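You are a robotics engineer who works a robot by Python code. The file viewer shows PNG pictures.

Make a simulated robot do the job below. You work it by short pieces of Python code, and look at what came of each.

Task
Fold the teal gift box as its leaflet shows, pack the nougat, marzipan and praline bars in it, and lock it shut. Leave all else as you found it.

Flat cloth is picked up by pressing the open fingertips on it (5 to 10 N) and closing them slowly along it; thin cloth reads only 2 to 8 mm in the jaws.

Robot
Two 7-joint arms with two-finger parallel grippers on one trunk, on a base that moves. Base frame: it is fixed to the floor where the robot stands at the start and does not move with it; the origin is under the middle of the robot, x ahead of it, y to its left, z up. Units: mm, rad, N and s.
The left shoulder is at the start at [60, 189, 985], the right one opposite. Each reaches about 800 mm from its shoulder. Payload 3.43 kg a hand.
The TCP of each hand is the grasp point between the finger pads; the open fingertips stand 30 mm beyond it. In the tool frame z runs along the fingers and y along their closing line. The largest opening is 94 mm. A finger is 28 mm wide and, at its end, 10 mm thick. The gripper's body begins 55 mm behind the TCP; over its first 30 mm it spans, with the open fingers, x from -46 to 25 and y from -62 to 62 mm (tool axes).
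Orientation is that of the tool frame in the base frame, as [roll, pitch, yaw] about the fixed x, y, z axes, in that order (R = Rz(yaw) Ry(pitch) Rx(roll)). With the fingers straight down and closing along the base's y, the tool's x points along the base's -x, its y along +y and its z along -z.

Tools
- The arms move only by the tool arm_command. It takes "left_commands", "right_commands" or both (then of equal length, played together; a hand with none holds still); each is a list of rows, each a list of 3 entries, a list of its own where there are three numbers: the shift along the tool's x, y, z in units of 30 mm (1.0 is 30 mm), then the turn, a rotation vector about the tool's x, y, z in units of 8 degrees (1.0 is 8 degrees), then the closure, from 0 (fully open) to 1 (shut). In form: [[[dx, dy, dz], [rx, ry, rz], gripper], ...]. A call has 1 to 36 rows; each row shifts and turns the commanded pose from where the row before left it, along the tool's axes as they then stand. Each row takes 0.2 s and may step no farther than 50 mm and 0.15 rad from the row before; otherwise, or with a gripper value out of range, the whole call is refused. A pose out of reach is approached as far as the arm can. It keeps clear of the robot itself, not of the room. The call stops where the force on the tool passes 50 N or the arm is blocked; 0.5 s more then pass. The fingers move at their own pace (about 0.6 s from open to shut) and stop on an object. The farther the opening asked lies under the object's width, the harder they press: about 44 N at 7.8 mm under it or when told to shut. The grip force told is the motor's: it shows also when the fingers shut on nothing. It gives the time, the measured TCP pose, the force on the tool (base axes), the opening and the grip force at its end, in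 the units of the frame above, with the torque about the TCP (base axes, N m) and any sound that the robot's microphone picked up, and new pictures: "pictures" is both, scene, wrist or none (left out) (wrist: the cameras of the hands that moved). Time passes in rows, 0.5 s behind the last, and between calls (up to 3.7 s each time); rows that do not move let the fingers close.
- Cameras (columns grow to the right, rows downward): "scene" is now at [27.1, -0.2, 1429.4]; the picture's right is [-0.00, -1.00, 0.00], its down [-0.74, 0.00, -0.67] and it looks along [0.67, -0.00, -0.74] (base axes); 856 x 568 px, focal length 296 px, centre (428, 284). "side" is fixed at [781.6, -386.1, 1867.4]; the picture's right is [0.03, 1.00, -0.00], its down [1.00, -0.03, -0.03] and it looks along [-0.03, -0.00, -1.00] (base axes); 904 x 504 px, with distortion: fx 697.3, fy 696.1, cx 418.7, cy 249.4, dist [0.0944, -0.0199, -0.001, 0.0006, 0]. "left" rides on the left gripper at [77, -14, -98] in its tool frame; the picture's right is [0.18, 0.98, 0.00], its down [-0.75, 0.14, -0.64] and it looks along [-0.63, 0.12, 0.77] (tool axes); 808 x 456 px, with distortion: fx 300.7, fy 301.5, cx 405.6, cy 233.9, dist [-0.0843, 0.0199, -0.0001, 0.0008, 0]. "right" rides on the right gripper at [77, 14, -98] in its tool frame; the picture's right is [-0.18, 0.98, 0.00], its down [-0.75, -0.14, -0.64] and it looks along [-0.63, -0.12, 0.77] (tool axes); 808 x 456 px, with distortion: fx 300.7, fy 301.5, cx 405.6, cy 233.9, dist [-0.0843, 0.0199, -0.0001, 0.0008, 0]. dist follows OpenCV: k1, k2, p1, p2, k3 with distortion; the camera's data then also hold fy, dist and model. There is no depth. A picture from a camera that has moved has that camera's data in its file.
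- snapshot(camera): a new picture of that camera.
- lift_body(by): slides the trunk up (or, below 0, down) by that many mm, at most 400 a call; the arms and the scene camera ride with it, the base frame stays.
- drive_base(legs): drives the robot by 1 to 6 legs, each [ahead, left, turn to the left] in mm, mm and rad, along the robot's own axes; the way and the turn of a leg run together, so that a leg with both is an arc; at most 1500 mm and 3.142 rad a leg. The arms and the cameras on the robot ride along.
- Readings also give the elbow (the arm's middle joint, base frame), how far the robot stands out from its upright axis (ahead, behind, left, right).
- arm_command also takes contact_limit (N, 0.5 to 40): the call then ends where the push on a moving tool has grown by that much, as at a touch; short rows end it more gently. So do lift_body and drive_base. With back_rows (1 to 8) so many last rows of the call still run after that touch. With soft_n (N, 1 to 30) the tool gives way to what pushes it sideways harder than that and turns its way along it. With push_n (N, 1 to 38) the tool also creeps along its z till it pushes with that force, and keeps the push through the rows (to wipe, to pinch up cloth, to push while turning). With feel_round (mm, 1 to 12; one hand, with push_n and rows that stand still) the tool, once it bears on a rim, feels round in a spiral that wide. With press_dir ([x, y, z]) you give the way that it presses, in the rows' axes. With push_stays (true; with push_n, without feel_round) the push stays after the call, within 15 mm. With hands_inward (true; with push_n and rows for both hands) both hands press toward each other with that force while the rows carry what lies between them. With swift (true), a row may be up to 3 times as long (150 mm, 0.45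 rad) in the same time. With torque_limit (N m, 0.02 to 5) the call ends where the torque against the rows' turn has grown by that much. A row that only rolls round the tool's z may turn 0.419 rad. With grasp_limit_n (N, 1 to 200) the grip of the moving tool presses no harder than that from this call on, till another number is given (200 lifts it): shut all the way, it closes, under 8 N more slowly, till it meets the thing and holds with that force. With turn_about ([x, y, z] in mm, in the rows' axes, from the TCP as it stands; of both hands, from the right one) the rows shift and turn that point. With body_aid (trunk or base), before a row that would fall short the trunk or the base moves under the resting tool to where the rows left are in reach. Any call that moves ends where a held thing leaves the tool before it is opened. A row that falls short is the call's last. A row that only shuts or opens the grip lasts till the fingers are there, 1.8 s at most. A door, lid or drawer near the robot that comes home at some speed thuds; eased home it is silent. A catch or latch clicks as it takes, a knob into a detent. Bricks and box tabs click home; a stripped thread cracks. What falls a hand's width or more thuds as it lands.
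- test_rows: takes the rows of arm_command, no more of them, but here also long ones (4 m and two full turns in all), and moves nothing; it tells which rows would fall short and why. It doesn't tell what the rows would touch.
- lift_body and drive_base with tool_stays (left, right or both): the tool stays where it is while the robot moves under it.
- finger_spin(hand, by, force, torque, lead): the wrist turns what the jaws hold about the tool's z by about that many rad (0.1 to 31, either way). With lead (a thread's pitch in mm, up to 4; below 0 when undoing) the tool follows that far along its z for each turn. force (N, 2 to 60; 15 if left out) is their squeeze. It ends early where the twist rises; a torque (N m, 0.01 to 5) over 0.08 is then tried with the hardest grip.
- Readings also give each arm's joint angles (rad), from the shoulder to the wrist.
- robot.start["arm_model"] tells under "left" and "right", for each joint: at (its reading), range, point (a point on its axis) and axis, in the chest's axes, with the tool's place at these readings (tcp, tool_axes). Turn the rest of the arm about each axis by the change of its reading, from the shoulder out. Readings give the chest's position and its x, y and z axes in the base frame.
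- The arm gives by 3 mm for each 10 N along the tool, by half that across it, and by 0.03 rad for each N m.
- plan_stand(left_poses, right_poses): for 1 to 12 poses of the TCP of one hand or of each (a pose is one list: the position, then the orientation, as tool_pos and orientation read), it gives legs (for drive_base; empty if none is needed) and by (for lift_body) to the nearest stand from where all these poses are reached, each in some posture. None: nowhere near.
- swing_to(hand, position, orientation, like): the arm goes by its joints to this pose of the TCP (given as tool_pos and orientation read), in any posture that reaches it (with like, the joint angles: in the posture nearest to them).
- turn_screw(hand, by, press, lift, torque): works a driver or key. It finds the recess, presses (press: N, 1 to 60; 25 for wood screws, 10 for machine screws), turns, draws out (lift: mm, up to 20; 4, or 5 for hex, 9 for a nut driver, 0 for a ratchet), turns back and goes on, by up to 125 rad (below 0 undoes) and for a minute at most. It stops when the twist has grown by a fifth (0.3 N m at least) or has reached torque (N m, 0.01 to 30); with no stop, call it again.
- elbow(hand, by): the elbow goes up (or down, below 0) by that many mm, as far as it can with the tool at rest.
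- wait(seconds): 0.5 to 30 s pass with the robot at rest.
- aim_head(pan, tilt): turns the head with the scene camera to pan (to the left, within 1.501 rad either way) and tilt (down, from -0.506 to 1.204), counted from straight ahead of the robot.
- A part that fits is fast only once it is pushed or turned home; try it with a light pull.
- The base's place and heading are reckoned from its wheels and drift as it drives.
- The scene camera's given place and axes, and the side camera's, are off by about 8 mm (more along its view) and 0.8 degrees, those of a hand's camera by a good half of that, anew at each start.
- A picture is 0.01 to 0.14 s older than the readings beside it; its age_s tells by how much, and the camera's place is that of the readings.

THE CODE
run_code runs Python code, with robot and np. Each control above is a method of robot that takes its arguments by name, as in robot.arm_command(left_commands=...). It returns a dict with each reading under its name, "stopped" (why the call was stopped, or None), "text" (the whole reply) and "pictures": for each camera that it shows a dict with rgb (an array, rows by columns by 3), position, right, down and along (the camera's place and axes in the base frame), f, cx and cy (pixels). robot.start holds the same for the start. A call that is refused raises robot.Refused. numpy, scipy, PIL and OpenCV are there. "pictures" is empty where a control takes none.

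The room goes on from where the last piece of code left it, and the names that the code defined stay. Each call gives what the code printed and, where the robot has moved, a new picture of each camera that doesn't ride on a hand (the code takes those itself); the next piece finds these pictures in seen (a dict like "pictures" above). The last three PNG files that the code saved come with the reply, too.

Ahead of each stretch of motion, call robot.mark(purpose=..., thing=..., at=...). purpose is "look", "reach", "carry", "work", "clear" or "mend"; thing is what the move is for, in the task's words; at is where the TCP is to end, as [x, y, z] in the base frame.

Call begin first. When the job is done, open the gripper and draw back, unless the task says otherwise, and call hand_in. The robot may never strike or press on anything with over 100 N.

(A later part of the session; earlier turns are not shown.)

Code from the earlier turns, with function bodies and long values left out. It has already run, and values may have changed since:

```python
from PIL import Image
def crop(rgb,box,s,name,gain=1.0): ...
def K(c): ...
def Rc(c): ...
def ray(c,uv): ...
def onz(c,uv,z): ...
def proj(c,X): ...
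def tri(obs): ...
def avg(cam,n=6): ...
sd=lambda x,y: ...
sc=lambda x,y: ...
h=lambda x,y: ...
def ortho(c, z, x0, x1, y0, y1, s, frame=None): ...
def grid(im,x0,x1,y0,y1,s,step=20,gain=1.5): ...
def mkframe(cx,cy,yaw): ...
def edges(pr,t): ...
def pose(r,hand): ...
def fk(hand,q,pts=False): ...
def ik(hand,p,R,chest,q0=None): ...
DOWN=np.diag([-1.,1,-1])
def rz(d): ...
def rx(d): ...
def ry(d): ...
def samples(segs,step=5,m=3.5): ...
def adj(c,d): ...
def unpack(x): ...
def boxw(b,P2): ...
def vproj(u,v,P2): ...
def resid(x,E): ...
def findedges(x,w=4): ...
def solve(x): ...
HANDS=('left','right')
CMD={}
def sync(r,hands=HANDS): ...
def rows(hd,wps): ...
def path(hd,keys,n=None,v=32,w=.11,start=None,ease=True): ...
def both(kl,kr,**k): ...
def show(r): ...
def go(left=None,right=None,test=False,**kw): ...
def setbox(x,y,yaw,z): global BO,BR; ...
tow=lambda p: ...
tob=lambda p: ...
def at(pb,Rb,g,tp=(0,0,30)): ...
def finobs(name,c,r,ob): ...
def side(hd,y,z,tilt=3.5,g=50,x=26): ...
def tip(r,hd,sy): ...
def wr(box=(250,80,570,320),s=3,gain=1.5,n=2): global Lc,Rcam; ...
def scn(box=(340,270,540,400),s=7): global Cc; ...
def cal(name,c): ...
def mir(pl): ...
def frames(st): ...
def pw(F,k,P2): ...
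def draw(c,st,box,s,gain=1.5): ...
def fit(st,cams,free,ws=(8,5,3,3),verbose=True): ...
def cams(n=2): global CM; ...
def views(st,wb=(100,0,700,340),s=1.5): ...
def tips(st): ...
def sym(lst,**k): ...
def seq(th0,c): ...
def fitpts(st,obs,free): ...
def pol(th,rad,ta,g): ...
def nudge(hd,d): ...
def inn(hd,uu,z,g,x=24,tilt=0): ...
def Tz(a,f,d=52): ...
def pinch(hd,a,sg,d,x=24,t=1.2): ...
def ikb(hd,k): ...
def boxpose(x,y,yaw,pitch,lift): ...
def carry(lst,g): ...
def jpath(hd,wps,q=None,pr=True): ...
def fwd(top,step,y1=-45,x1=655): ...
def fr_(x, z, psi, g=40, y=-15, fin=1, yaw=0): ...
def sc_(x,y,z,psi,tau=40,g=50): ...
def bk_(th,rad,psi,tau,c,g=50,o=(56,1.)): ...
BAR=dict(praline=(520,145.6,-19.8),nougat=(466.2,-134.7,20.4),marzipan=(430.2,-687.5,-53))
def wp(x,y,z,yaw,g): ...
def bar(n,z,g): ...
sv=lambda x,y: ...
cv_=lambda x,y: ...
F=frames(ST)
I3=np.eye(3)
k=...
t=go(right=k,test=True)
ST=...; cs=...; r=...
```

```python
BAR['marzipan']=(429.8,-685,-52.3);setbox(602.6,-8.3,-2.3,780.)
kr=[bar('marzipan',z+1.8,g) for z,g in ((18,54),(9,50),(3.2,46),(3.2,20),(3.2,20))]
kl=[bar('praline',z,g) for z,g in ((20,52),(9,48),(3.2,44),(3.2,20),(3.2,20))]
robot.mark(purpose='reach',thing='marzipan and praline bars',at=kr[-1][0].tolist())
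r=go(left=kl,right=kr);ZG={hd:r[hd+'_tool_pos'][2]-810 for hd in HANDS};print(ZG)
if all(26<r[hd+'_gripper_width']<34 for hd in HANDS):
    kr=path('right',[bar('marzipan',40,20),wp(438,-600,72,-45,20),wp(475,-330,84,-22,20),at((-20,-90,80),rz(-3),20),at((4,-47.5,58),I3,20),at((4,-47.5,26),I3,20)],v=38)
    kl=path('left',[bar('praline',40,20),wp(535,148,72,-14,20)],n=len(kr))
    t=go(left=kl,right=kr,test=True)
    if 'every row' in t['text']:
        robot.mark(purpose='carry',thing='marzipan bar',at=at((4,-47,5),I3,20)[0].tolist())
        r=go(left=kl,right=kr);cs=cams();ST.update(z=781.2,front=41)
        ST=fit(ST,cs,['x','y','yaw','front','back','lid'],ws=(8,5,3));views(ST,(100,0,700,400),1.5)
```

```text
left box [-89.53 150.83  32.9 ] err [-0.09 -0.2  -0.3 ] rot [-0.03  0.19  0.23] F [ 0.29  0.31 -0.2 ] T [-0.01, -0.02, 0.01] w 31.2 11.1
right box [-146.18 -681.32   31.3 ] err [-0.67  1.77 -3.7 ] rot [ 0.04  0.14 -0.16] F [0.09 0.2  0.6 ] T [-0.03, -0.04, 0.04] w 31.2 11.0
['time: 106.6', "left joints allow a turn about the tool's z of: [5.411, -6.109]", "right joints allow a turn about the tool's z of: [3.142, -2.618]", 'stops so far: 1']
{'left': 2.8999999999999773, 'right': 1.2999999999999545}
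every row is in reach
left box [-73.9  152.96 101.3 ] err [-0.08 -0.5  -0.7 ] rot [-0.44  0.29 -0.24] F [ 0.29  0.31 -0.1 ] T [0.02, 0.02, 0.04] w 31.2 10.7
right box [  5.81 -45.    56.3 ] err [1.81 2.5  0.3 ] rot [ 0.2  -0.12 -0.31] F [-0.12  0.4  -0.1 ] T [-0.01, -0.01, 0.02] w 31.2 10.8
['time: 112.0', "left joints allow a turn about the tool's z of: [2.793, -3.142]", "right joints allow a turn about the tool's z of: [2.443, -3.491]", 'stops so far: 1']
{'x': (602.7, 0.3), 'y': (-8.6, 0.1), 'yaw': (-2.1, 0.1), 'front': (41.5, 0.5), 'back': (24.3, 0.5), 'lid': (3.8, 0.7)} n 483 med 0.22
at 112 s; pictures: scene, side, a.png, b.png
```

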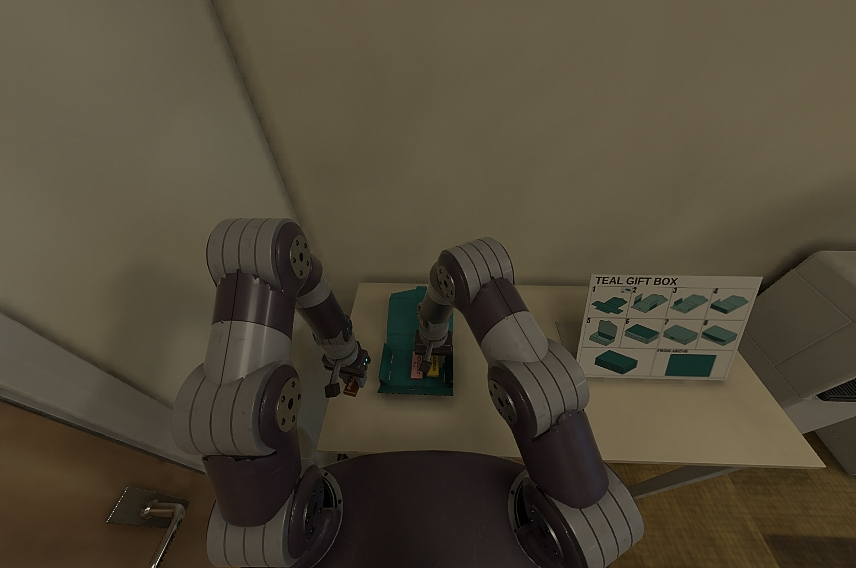

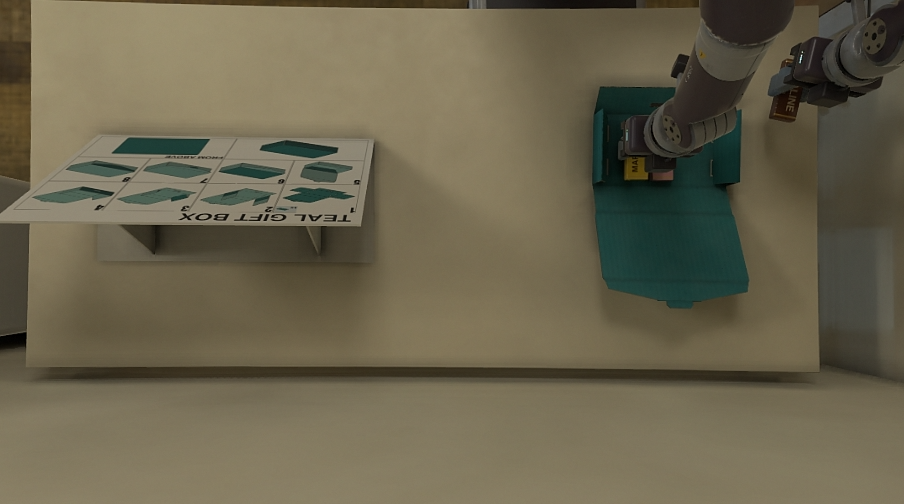

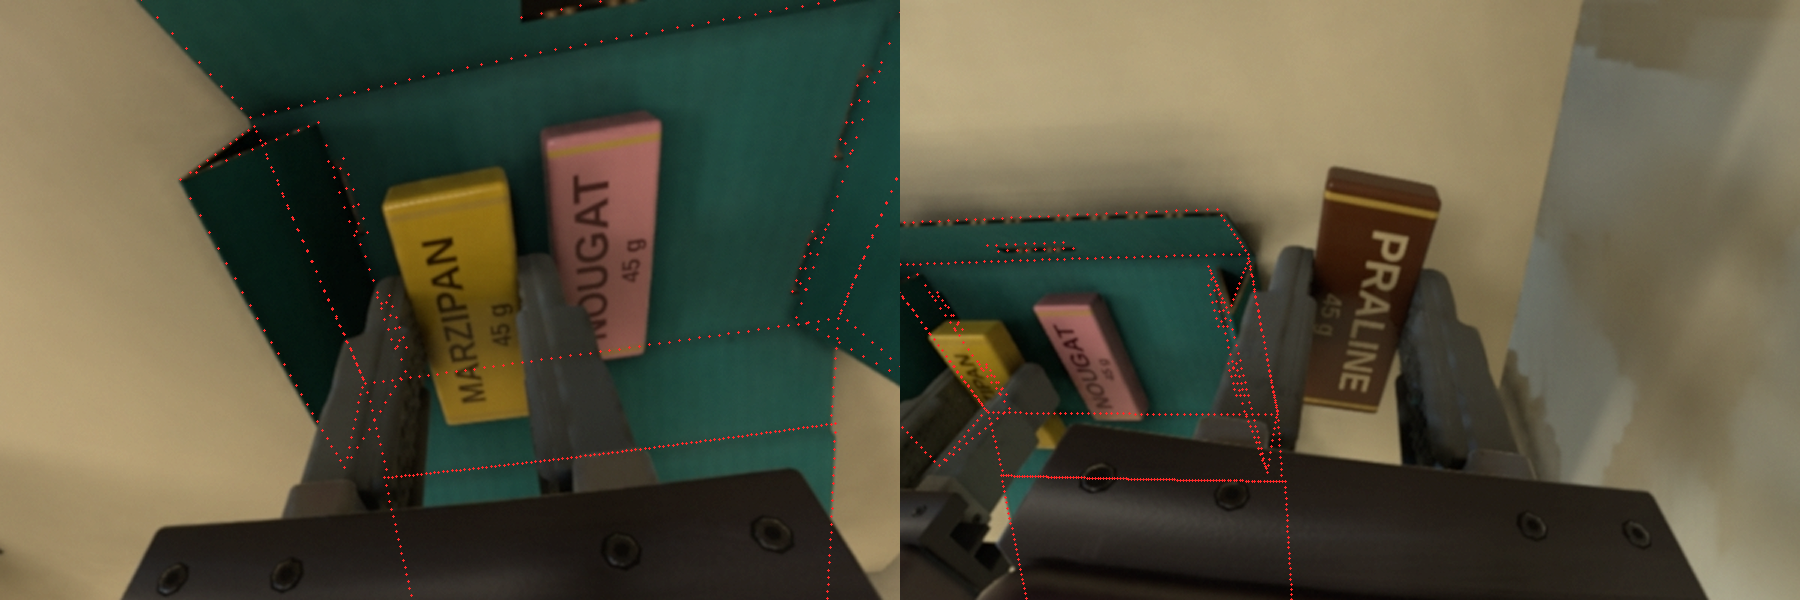

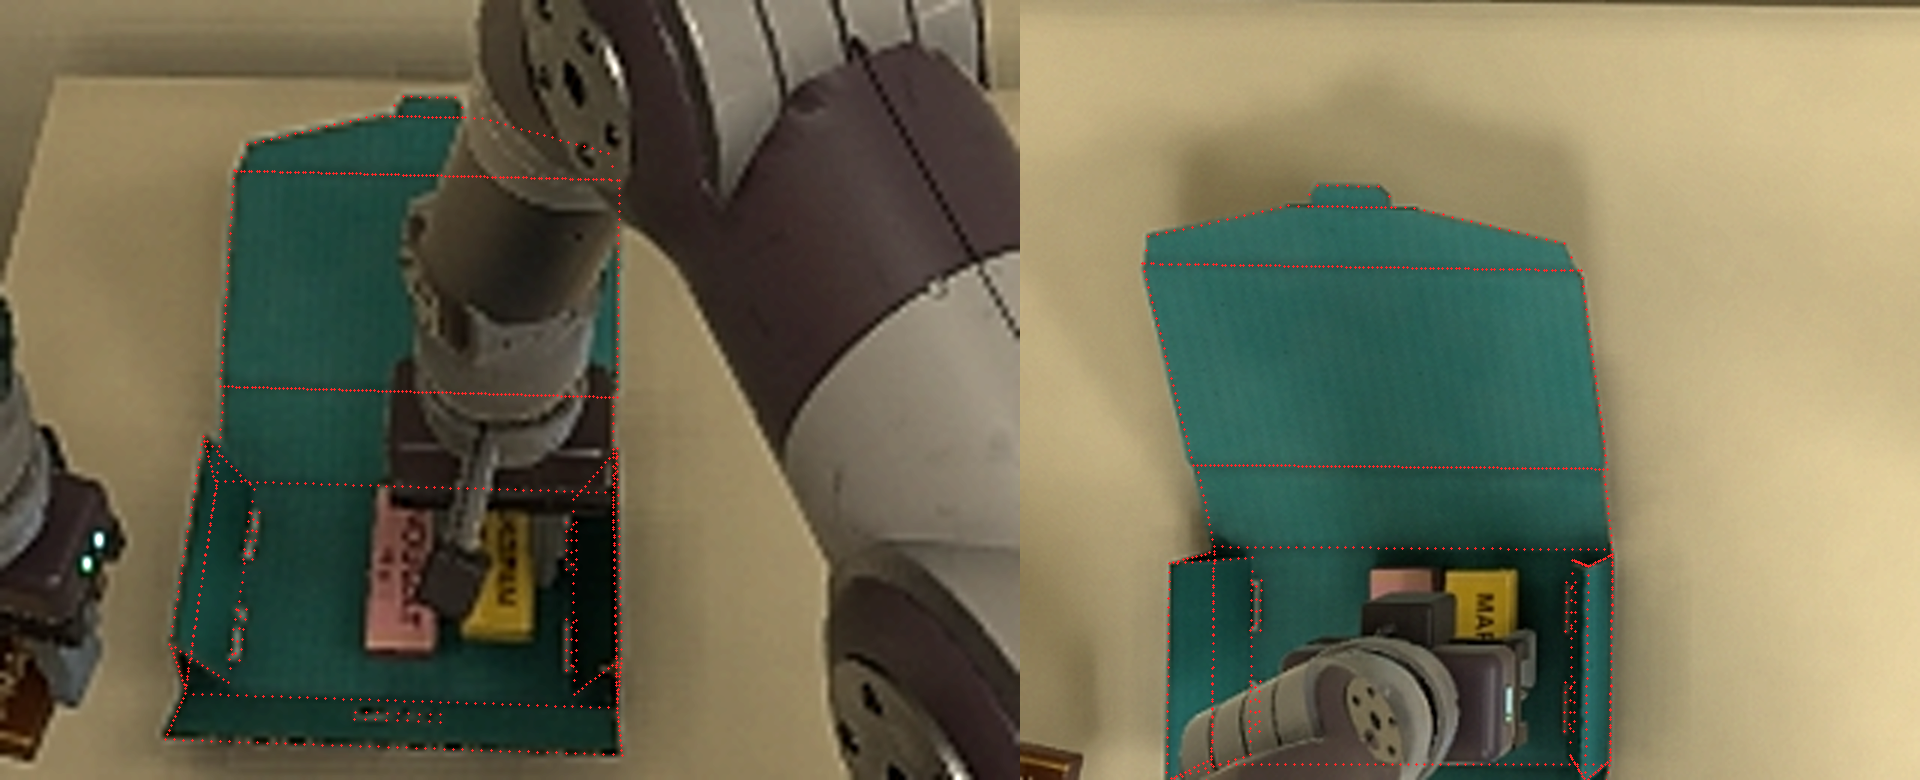

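```python
nudge('right',(1.2,1.9,-.4));setbox(602.7,-8.5,-2.2,780.)
k=[at((5,-47.5,z),I3,g) for z,g in ((18,20),(9,20),(4.8,20),(4.4,20),(4.4,36.5))]
robot.mark(purpose='carry',thing='marzipan bar',at=k[-1][0].tolist())
r=go(right=k)
k0=[at((5,-47.5,z),I3,36.5) for z in (10,26)]
kr=k0+path('right',[at((7,-52,62),I3,36),at((45,-120,72),ry(-7)@rx(16),20),at((130,-140,50),ry(-18)@rx(45),0),at((178,-118,42),ry(-22)@rx(58),0)],start=k0[-1])
kl=[CMD['left']]*5+path('left',[at((-15,80,72),rz(-3),20),at((5,47.5,56),I3,20),at((5,47.5,26),I3,20)],n=len(kr)-5)
t=go(left=kl,right=kr,test=True)
if 'every row' in t['text']:
    robot.mark(purpose='carry',thing='praline bar',at=at((5,47.5,5),I3,20)[0].tolist())
    r=go(left=kl,right=kr);print(r['right_joint angles'],r['left_joint angles']);cs=cams()
    ST=fit(ST,cs,['x','y','yaw','front','back','lid'],ws=(8,5,3));views(ST,(100,0,700,400),1.5)
```

```text
left box [-73.42 152.79 101.7 ] err [ 0.24 -0.99 -0.3 ] rot [-0.48 -0.12  0.33] F [-0.5  -0.12 -0.9 ] T [0.03, 0.01, -0.01] w 31.2 10.8
right box [  5.24 -47.83  35.  ] err [ 0.24 -0.33  0.6 ] rot [ 0.21 -0.01 -0.41] F [-0.39 -0.32 -1.  ] T [-0.02, -0.02, 0.0] w 36.5 0.1
['time: 113.1', "right joints allow a turn about the tool's z of: [2.443, -3.491]", 'stops so far: 1']
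right hand would fall short: row 14, 15 (row 14: joint 6 at its end (1 is at the shoulder); short by 15.0 mm and 0.07 rad; another posture of the arm reaches the last pose; with body_aid the robot looks for a place from which the rows are in reach)
at 113 s; pictures: scene, side
```

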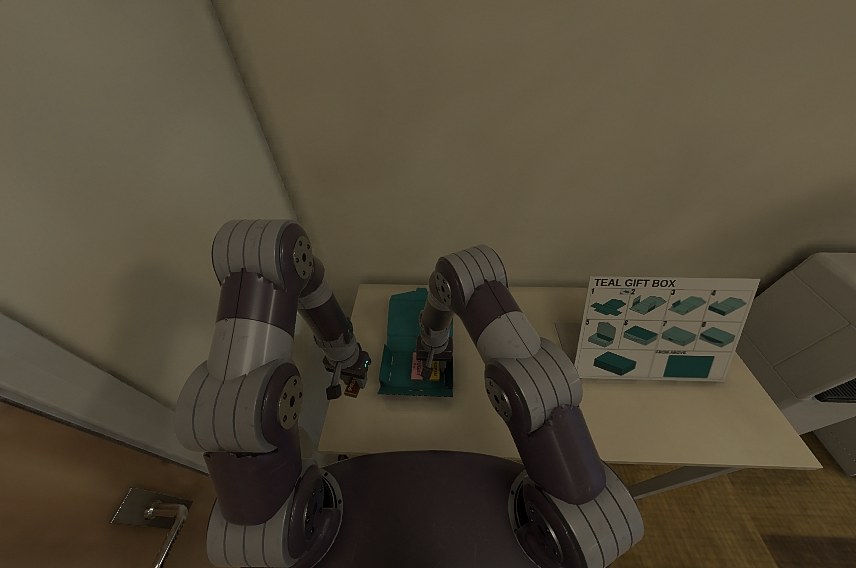

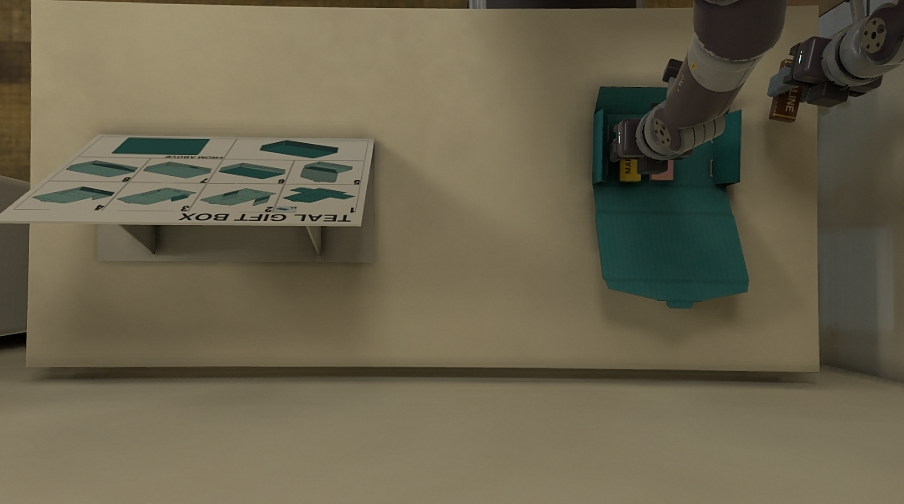

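```python
chest=np.array(r['chest position'])
kr=k0+path('right',[at((7,-52,64),ry(-8)@rx(3),36),at((20,-110,72),ry(-24)@rx(8),20),at((60,-140,66),ry(-38)@rx(12),10),at((130,-140,50),ry(-33)@rx(40),0),at((178,-118,42),ry(-25)@rx(58),0)],start=k0[-1],w=.115)
kl=[CMD['left']]*8+path('left',[at((-15,80,72),rz(-3),20),at((5,47.5,56),I3,20),at((5,47.5,26),I3,20)],n=len(kr)-8)
t=go(left=kl,right=kr,test=True);q=jpath('right',kr)
def A_(x,z,psi,g,yaw=0,y=82,fin=-1): return at((x,y,z),rz(-yaw)@ry(-psi)@rz(-90),g,(0,fin*(g/2+1),30))
print('pinch',ikb('left',A_(-76,19,48,0)))
for bx in ((750,-50,0),(730,-50,8),(750,-70,8)):
    setbox(*bx,780.);print(bx)
    print('tab',ikb('right',fr_(-105,50,70,14,0)));print('flap',ikb('right',fr_(-60,22,55,14,0)))
    print('A0',ikb('left',A_(-125,26,55,45,10)));print('A1',ikb('left',A_(-60,18,55,36,20)))
setbox(602.7,-8.5,-2.2,780.)
```

```text
every row is in reach
0.0 [-0.43  0.93  0.17  1.73  0.    0.31  0.47]
0.0 [-0.43  0.89  0.16  1.76  0.    0.34  0.47]
0.0 [-0.43  0.8   0.17  1.85 -0.03  0.26  0.5 ]
0.0 [-0.43  0.72  0.2   1.92 -0.1   0.15  0.56]
0.0 [-0.4   0.49  0.56  1.79 -0.35  0.07  0.78]
0.0 [-0.34  0.49  0.53  1.92  0.1  -0.14  0.26]
0.0 [-0.26  0.45  0.59  1.98 -0.05 -0.33  0.31]
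0.0 [-0.18  0.47  0.65  1.98 -0.12 -0.52  0.29]
0.0 [-0.1   0.52  0.69  1.93 -0.2  -0.69  0.27]
0.0 [ 0.02  0.62  0.61  1.87 -0.55 -0.68  0.47]
0.0 [ 0.1   0.73  0.51  1.8  -0.87 -0.69  0.69]
0.0 [ 0.16  0.86  0.41  1.71 -1.15 -0.74  0.9 ]
0.0 [ 0.2   0.97  0.33  1.6  -1.37 -0.8   1.09]
0.0 [ 0.22  1.08  0.25  1.49 -1.53 -0.87  1.28]
0.0 [ 0.22  1.18  0.19  1.38 -1.65 -0.95  1.43]
0.0 [ 0.22  1.28  0.14  1.27 -1.73 -1.03  1.56]
0.0 [ 0.22  1.38  0.09  1.14 -1.78 -1.11  1.67]
pinch (np.float64(0.0), array([-0.56,  0.49,  1.26,  1.86,  0.4 , -1.26, -1.33]), 'wrist', array([356.,  83., 957.]), 'elbow', array([ 432.,   35., 1214.]))
(750, -50, 0)
tab (np.float64(0.0), array([-0.76,  0.92,  0.72,  1.74,  0.71, -1.39, -1.41]), 'wrist', array([427., -50., 918.]), 'elbow', array([ 448.,  -30., 1189.]))
flap (np.float64(0.0), array([-0.59,  0.76,  0.84,  1.5 , -2.54,  0.93,  1.54]), 'wrist', array([502., -50., 943.]), 'elbow', array([ 464.,  -75., 1212.]))
A0 (np.float64(0.0), array([-0.41,  0.55,  1.05,  1.73,  0.22, -1.14, -1.52]), 'wrist', array([449.,  63., 960.]), 'elbow', array([ 463.,   57., 1232.]))
A1 (np.float64(0.0), array([-0.21,  0.64,  0.99,  1.52, -0.14, -0.97, -1.57]), 'wrist', array([519.,  94., 948.]), 'elbow', array([ 488.,  101., 1219.]))
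(730, -50, 8)
tab (np.float64(0.0), array([-0.65,  0.78,  0.97,  1.7 ,  0.48, -1.5 , -1.42]), 'wrist', array([410., -95., 918.]), 'elbow', array([ 450.,  -64., 1186.]))
flap (np.float64(0.0), array([-0.52,  0.8 ,  0.75,  1.7 ,  0.36, -1.06, -1.53]), 'wrist', array([485., -85., 943.]), 'elbow', array([ 479.,  -87., 1216.]))
A0 (np.float64(0.0), array([-0.66,  0.66,  0.89,  1.86,  0.54, -1.18, -1.4 ]), 'wrist', array([416.,  20., 960.]), 'elbow', array([ 446.,   -3., 1230.]))
A1 (np.float64(0.0), array([-0.37,  0.65,  0.97,  1.64,  0.15, -1.07, -1.55]), 'wrist', array([482.,  61., 948.]), 'elbow', array([ 478.,   62., 1221.]))
(750, -70, 8)
tab (np.float64(0.0), array([-0.53,  0.75,  1.01,  1.66,  0.36, -1.48, -1.47]), 'wrist', array([ 430., -115.,  918.]), 'elbow', array([ 465.,  -94., 1188.]))
flap (np.float64(0.0), array([-0.43,  0.8 ,  0.76,  1.66,  0.27, -1.03, -1.55]), 'wrist', array([ 505., -105.,  943.]), 'elbow', array([ 490., -111., 1216.]))
A0 (np.float64(0.0), array([-0.67,  0.72,  0.78,  1.83,  0.57, -1.12, -1.44]), 'wrist', array([436.,   0., 960.]), 'elbow', array([ 450.,  -11., 1232.]))
A1 (np.float64(0.0), array([-0.41,  0.72,  0.86,  1.62,  0.2 , -1.01, -1.56]), 'wrist', array([502.,  41., 948.]), 'elbow', array([ 483.,   48., 1220.]))
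at 113 s; pictures: scene, side
```

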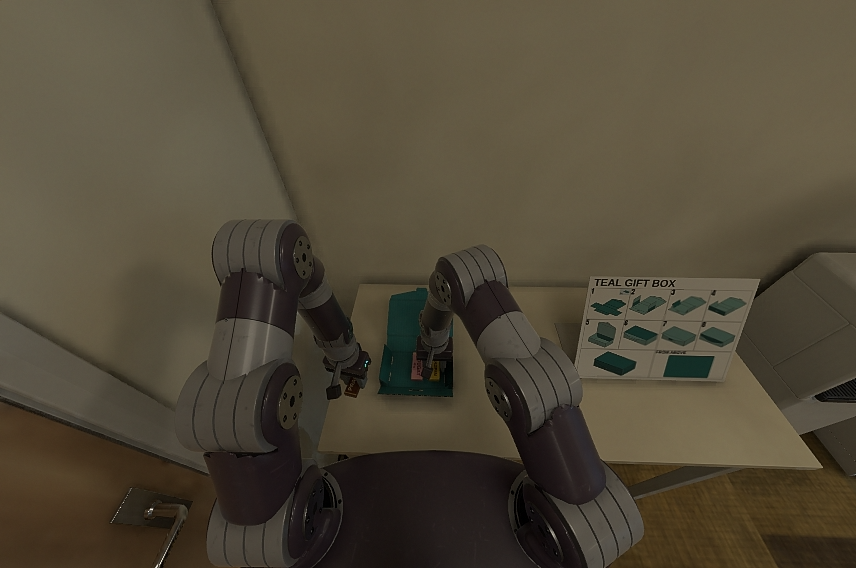

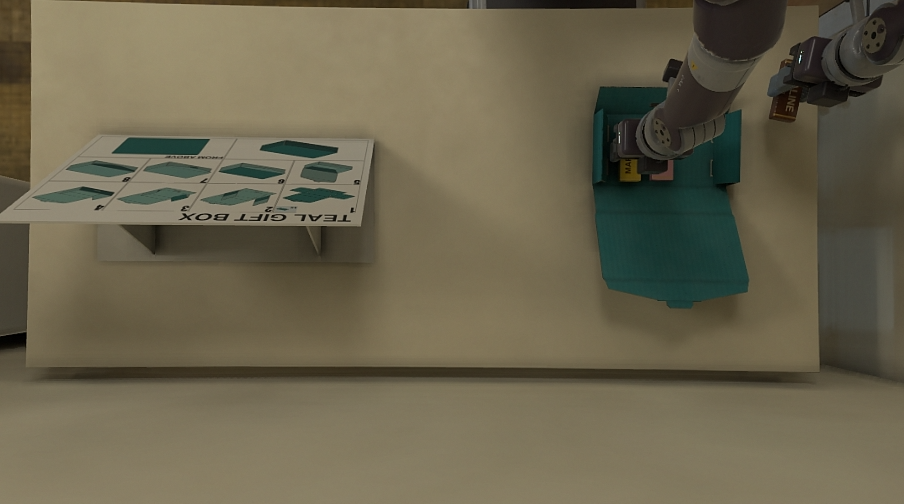

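```python
robot.mark(purpose='carry',thing='praline bar',at=at((5,47.5,5),I3,20)[0].tolist())
r=go(left=kl,right=kr);print(r['right_joint angles'],r['left_joint angles']);cs=cams()
ST=fit(ST,cs,['x','y','yaw','front','back','lid'],ws=(8,5,3));views(ST,(100,0,700,400),1.5)
```

```text
left box [ 5.76 48.06 54.9 ] err [ 0.76  0.56 -1.1 ] rot [-0.2   0.18  0.22] F [ 0.92 -0.47 -0.7 ] T [0.01, 0.01, -0.02] w 31.2 11.1
right box [ 171.56 -146.72   56.3 ] err [ 0.28 -3.28 -0.11] rot [ 0.07  0.02 -0.32] F [ 0.49  0.32 -0.3 ] T [0.01, 0.01, -0.03] w 0.0 34.2
['time: 117.7', "left joints allow a turn about the tool's z of: [3.142, -2.618]", "right joints allow a turn about the tool's z of: [1.222, -5.061]", 'stops so far: 1']
[0.223, 1.196, 0.508, 0.829, -1.813, -1.124, 1.751] [-0.297, 0.81, 0.265, 1.766, 0.01, 0.3, 0.253]
{'x': (603.4, 0.2), 'y': (-9.1, 0.1), 'yaw': (-2.1, 0.1), 'front': (38.6, 0.9), 'back': (27.6, 0.3), 'lid': (-0.2, 0.5)} n 697 med 0.35
at 118 s; pictures: scene, side, a.png, b.png
```

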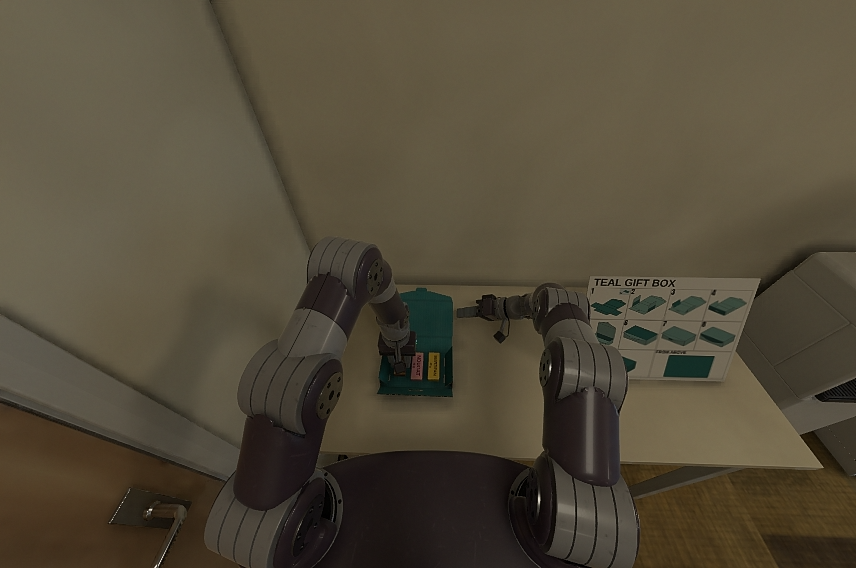

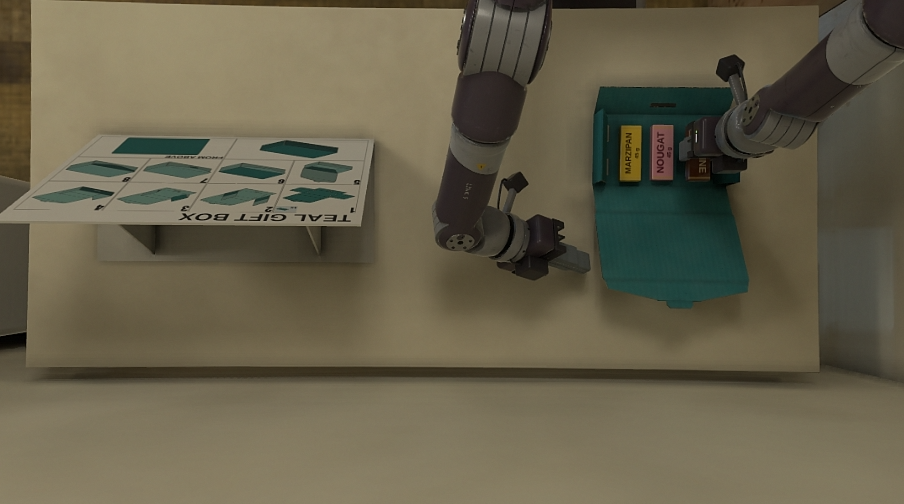

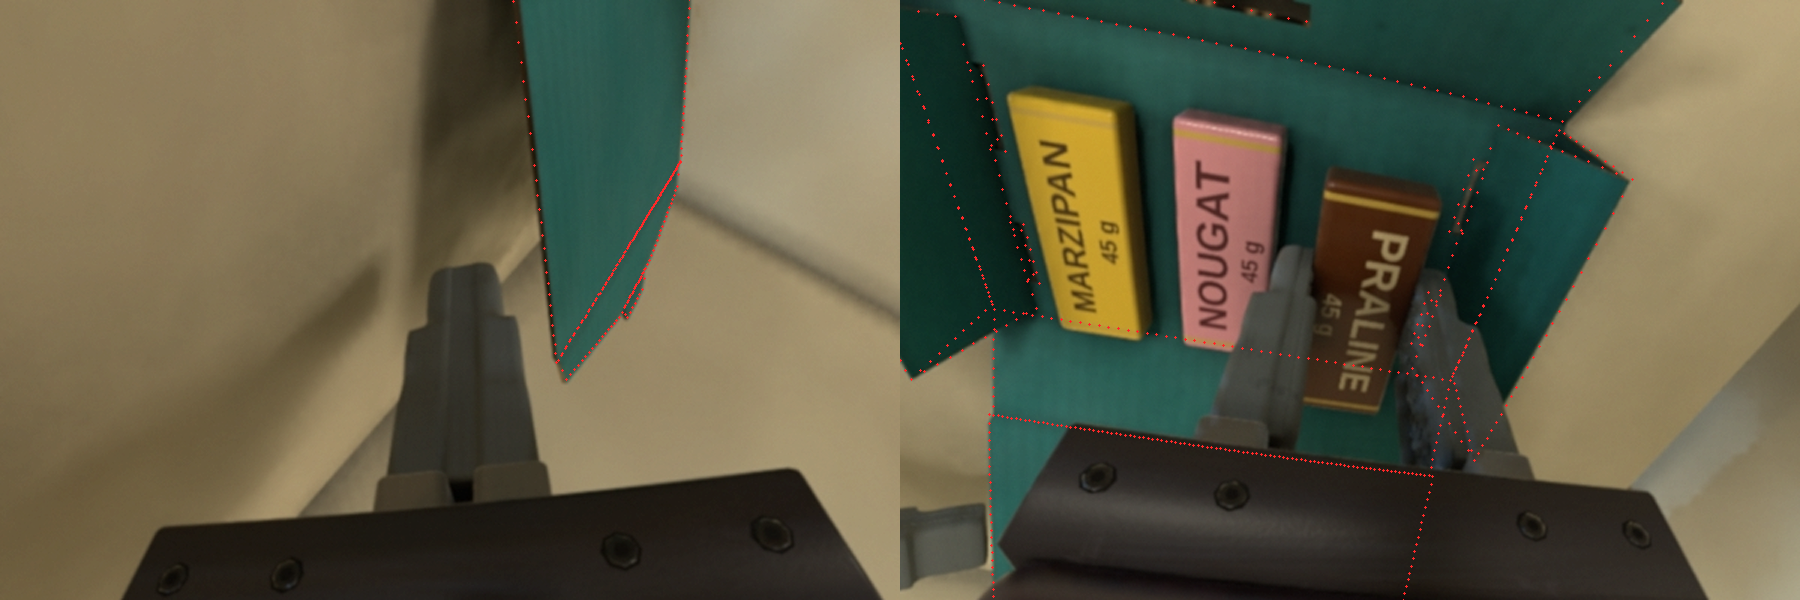

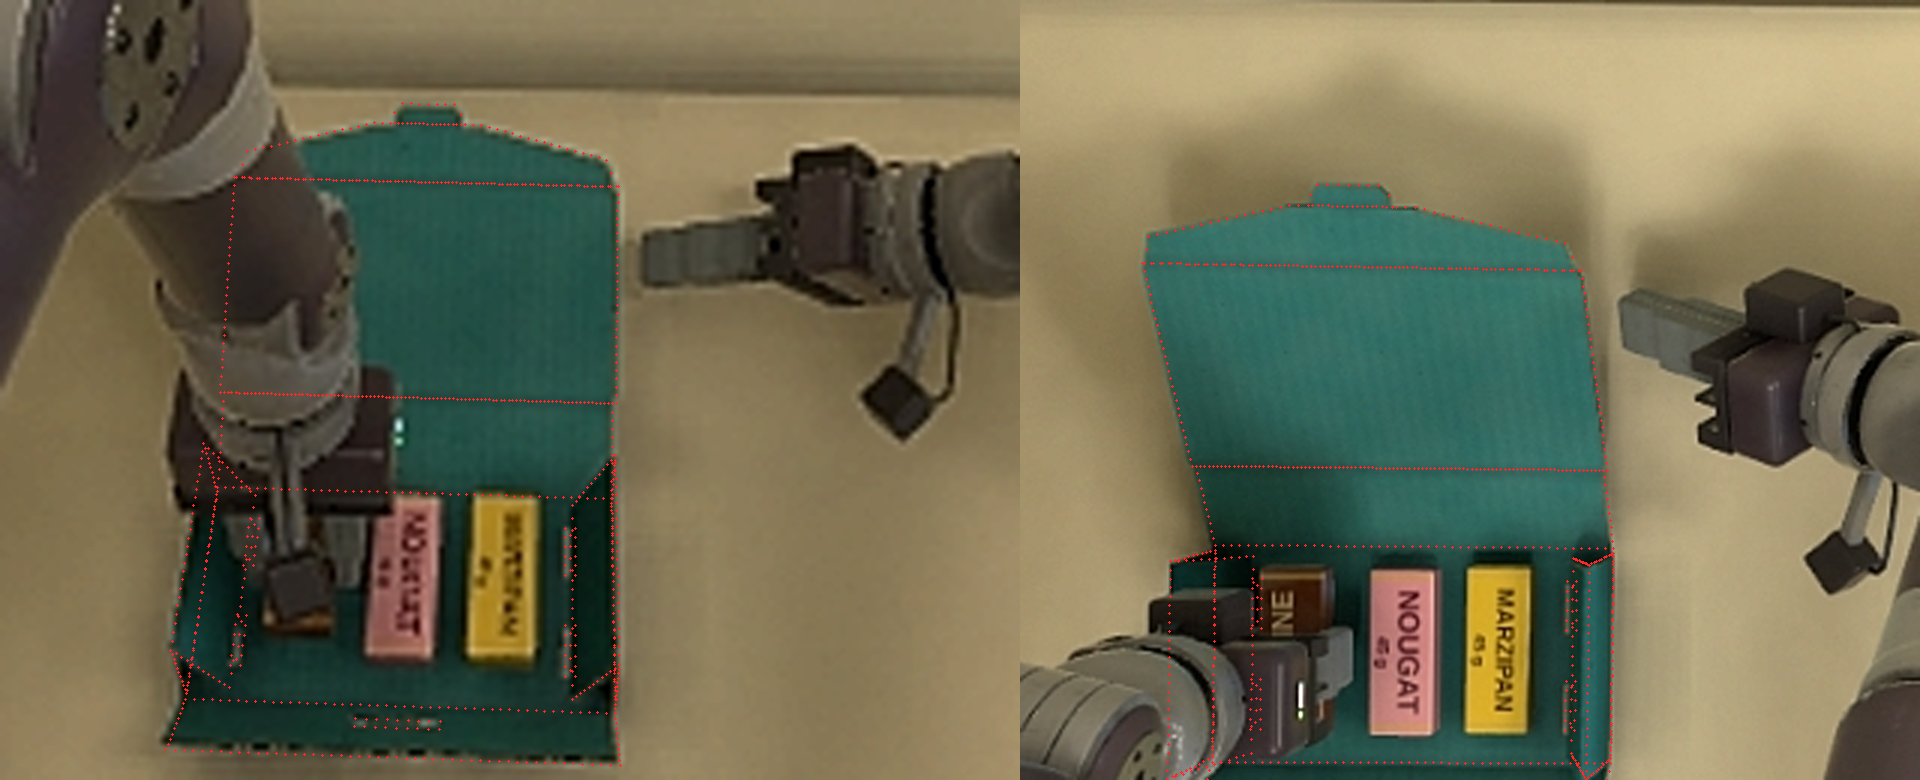

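```python
k=[at((5,47.3,z),I3,g) for z,g in ((18,20),(10,20),(6,20),(5.6,20),(5.6,36.5))]
robot.mark(purpose='carry',thing='praline bar',at=k[-1][0].tolist())
r=go(left=k)
def pin(rad,g,th=41.5,sig=22,y=76):
    a=np.radians(th);R=BR@ry(-(90-th))@rx(-sig)@rz(-90)@DOWN
    return (tow((-56-rad*np.cos(a),y,.9+rad*np.sin(a)))-R@np.array([0,0,30.]),R,g)
def back_(k,d,g=None): return (k[0]-d*k[1][:,2],k[1],k[2] if g is None else g)
print(pin(26,0)[1][:,2])
k0=[at((5,47.3,z),I3,36.5) for z in (11,27)]
kl=k0+path('left',[at((2,50,62),rz(-8),34),at((-45,75,72),ry(-14)@rx(-4)@rz(-40),30),at((-90,88,56),ry(-36)@rx(-12)@rz(-78),26),back_(pin(26,24),30)],start=k0[-1],w=.115)
t=go(left=kl+[back_(pin(26,24),15),pin(26,24)],test=True);q=jpath('left',kl)
```

```text
left box [ 4.01 46.69 36.  ] err [-0.99 -0.61  0.4 ] rot [-0.14  0.35  0.33] F [-0.6  -0.02 -0.6 ] T [0.0, 0.0, 0.02] w 36.5 0.0
right box [ 171.66 -146.72   56.4 ] err [ 0.38 -3.28 -0.01] rot [ 0.07  0.02 -0.32] F [-0.61  0.18  0.6 ] T [0.0, -0.03, 0.0] w 0.0 34.0
['time: 118.8', "left joints allow a turn about the tool's z of: [3.142, -2.618]", 'stops so far: 1']
[ 0.68 -0.4  -0.61]
left hand would fall short: row 18, 19, 20, 21 (row 18: the arm would meet the robot's body; short by 6.0 mm and 0.087 rad; the last pose is in reach with the trunk moved by 50.0 mm; with body_aid the robot looks for a place from which the rows are in reach)
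0.0 [-0.3   0.85  0.28  1.73  0.    0.28  0.26]
0.0 [-0.3   0.81  0.27  1.76  0.    0.3   0.27]
0.0 [-0.3   0.75  0.25  1.8   0.    0.34  0.19]
0.0 [-0.3   0.71  0.25  1.83 -0.    0.35  0.12]
0.0 [-0.3   0.68  0.27  1.87 -0.03  0.29  0.06]
0.0 [-0.3   0.64  0.29  1.92 -0.06  0.22  0.01]
0.0 [-0.29  0.6   0.32  1.98 -0.12  0.12 -0.03]
0.0 [-0.28  0.49  0.47  1.99 -0.25  0.04 -0.01]
0.0 [-0.27  0.43  0.53  2.04 -0.02 -0.07 -0.36]
0.0 [-0.25  0.39  0.58  2.1  -0.08 -0.18 -0.43]
0.0 [-0.25  0.35  0.63  2.15 -0.02 -0.32 -0.6 ]
0.0 [-0.25  0.33  0.7   2.19 -0.02 -0.48 -0.73]
0.0 [-0.24  0.32  0.77  2.22 -0.04 -0.63 -0.84]
0.0 [-0.21  0.32  0.85  2.23 -0.07 -0.78 -0.95]
0.0 [-0.18  0.33  0.92  2.22 -0.11 -0.91 -1.05]
0.0 [-0.14  0.35  0.99  2.2  -0.16 -1.02 -1.16]
0.0 [-0.08  0.37  1.06  2.16 -0.23 -1.13 -1.26]
0.0 [-0.01  0.4   1.12  2.11 -0.31 -1.22 -1.36]
0.0 [ 0.06  0.44  1.18  2.05 -0.39 -1.29 -1.46]
0.0 [ 0.13  0.48  1.22  2.   -0.48 -1.34 -1.55]
0.0 [ 0.21  0.52  1.26  1.93 -0.57 -1.37 -1.63]
at 119 s; pictures: scene, side
```

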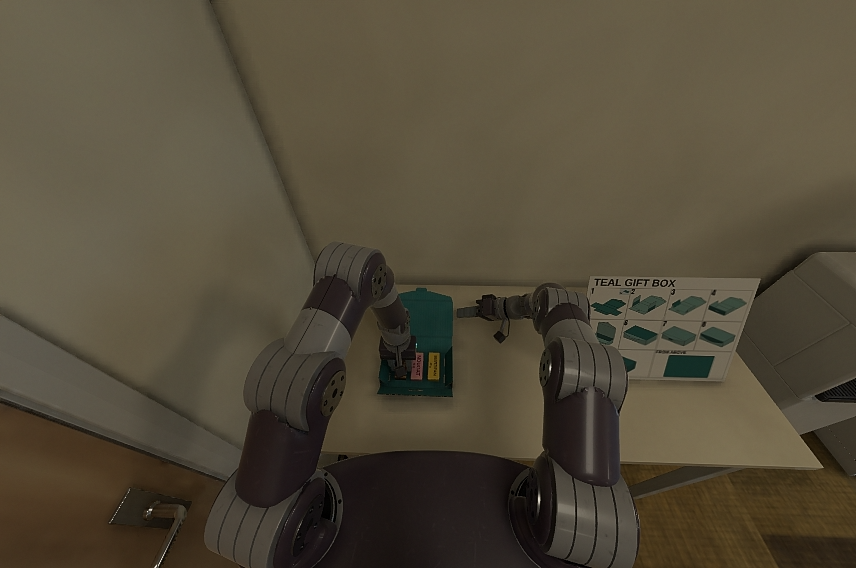

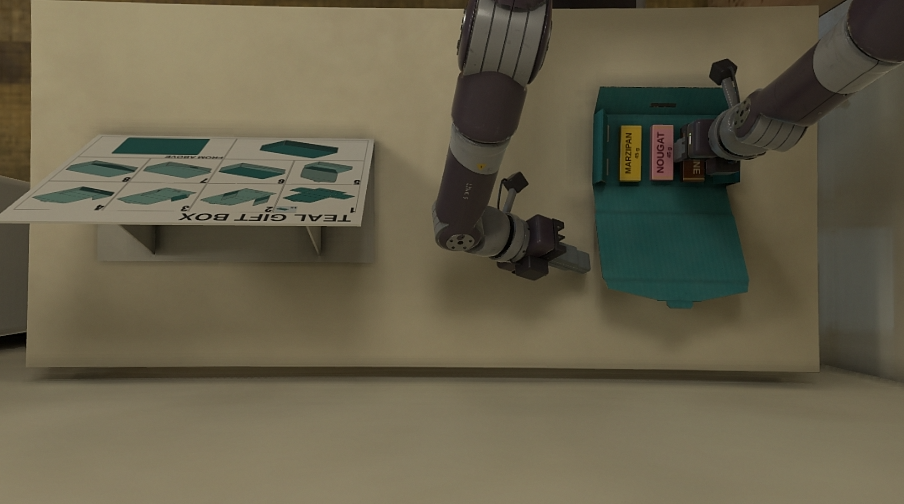

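```python
nudge('right',(0,-1.8,0))
FP=np.array([(sx*14,sy*(10.3 if z>10 else 15),z) for sx in(-1,1) for sy in(-1,1) for z in np.arange(-30,29.1,.5)])
def lidpush(o,th,rad,psi=28,tau=58,ytip=-80,gap=0):
    Rb=ry(-psi)@rx(tau)@DOWN;a=np.radians(th);d=np.array([np.cos(a),0,np.sin(a)]);n=np.array([-np.sin(a),0,np.cos(a)])
    pts=(FP-[0,0,30])@Rb.T+[0,ytip,0];pts=pts[pts[:,1]>-102.6]
    off=-1-gap-(pts@n).max();al=rad-(pts@d).mean()
    return at(np.array([o[0],ytip,o[1]])+off*n+al*d,ry(-psi)@rx(tau),0)
kl=[at((5,47.3,z),I3,36.5) for z in (2.5,.3,-.5,-.5)]
kr=[at((178,-108,36),ry(-25)@rx(58),0),at((178,-94,31),ry(-26)@rx(58),0),lidpush((56,1),27.6,128,26,gap=8),lidpush((56,1),28,131,27)]
print([tob(k_[0]+30*k_[1][:,2]) for k_ in kr])
N=11
for i in range(1,N+1):
    s=i/N;s=s-.6*np.sin(2*np.pi*s)/(2*np.pi)
    setbox(602.7+(715-602.7)*s,-8.5+(-50+8.5)*s,-2.2+3.2*s,780.)
    kl.append(at((5,47.3,-.5),I3,36.5));kr.append(lidpush((56,1),29+43*s,132+4*s,28+7*s))
t=go(left=kl,right=kr,test=True)
if 'every row' in t['text']:
    robot.mark(purpose='work',thing='lid of the teal gift box',at=kr[-1][0].tolist())
    r=go(left=kl,right=kr);print(r['right_joint angles'],r['left_joint angles']);cs=cams();ST.update(x=715,y=-50,yaw=1,back=62,lid=15,front=41)
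    ST=fit(ST,cs,['x','y','yaw','front','back','lid'],ws=(16,12,8,5,3));views(ST,(100,0,700,400),1.5)
```

```text
[array([ 178., -108.,   36.]), array([178., -94.,  31.]), array([188.21, -80.  ,  23.65]), array([186.99, -80.  ,  33.23])]
every row is in reach
left box [ 6.66 49.39 31.7 ] err [1.66 2.09 2.2 ] rot [-0.09  0.17  0.07] F [-2.86  2.05  9.4 ] T [0.0, 0.02, -0.04] w 36.5 0.3
right box [ 119.47 -105.9   126.6 ] err [-0.3  -0.46  0.94] rot [ 0.2   0.05 -0.42] F [ 0.19 -0.4  -0.2 ] T [-0.02, 0.0, 0.03] w 0.0 34.1
['time: 122.8', "left joints allow a turn about the tool's z of: [3.316, -2.618]", "right joints allow a turn about the tool's z of: [1.222, -5.061]", 'stops so far: 1']
[0.188, 1.297, 0.298, 0.656, -1.847, -1.19, 1.855] [-0.311, 1.182, 0.08, 1.218, 0.002, 0.663, 0.33]
{'x': (715.1, 0.1), 'y': (-47.8, 0.2), 'yaw': (0.2, 0.1), 'front': (39.9, 0.7), 'back': (71.3, 0.4), 'lid': (1.6, 0.5)} n 460 med 0.44
at 123 s; pictures: scene, side, a.png, b.png
```

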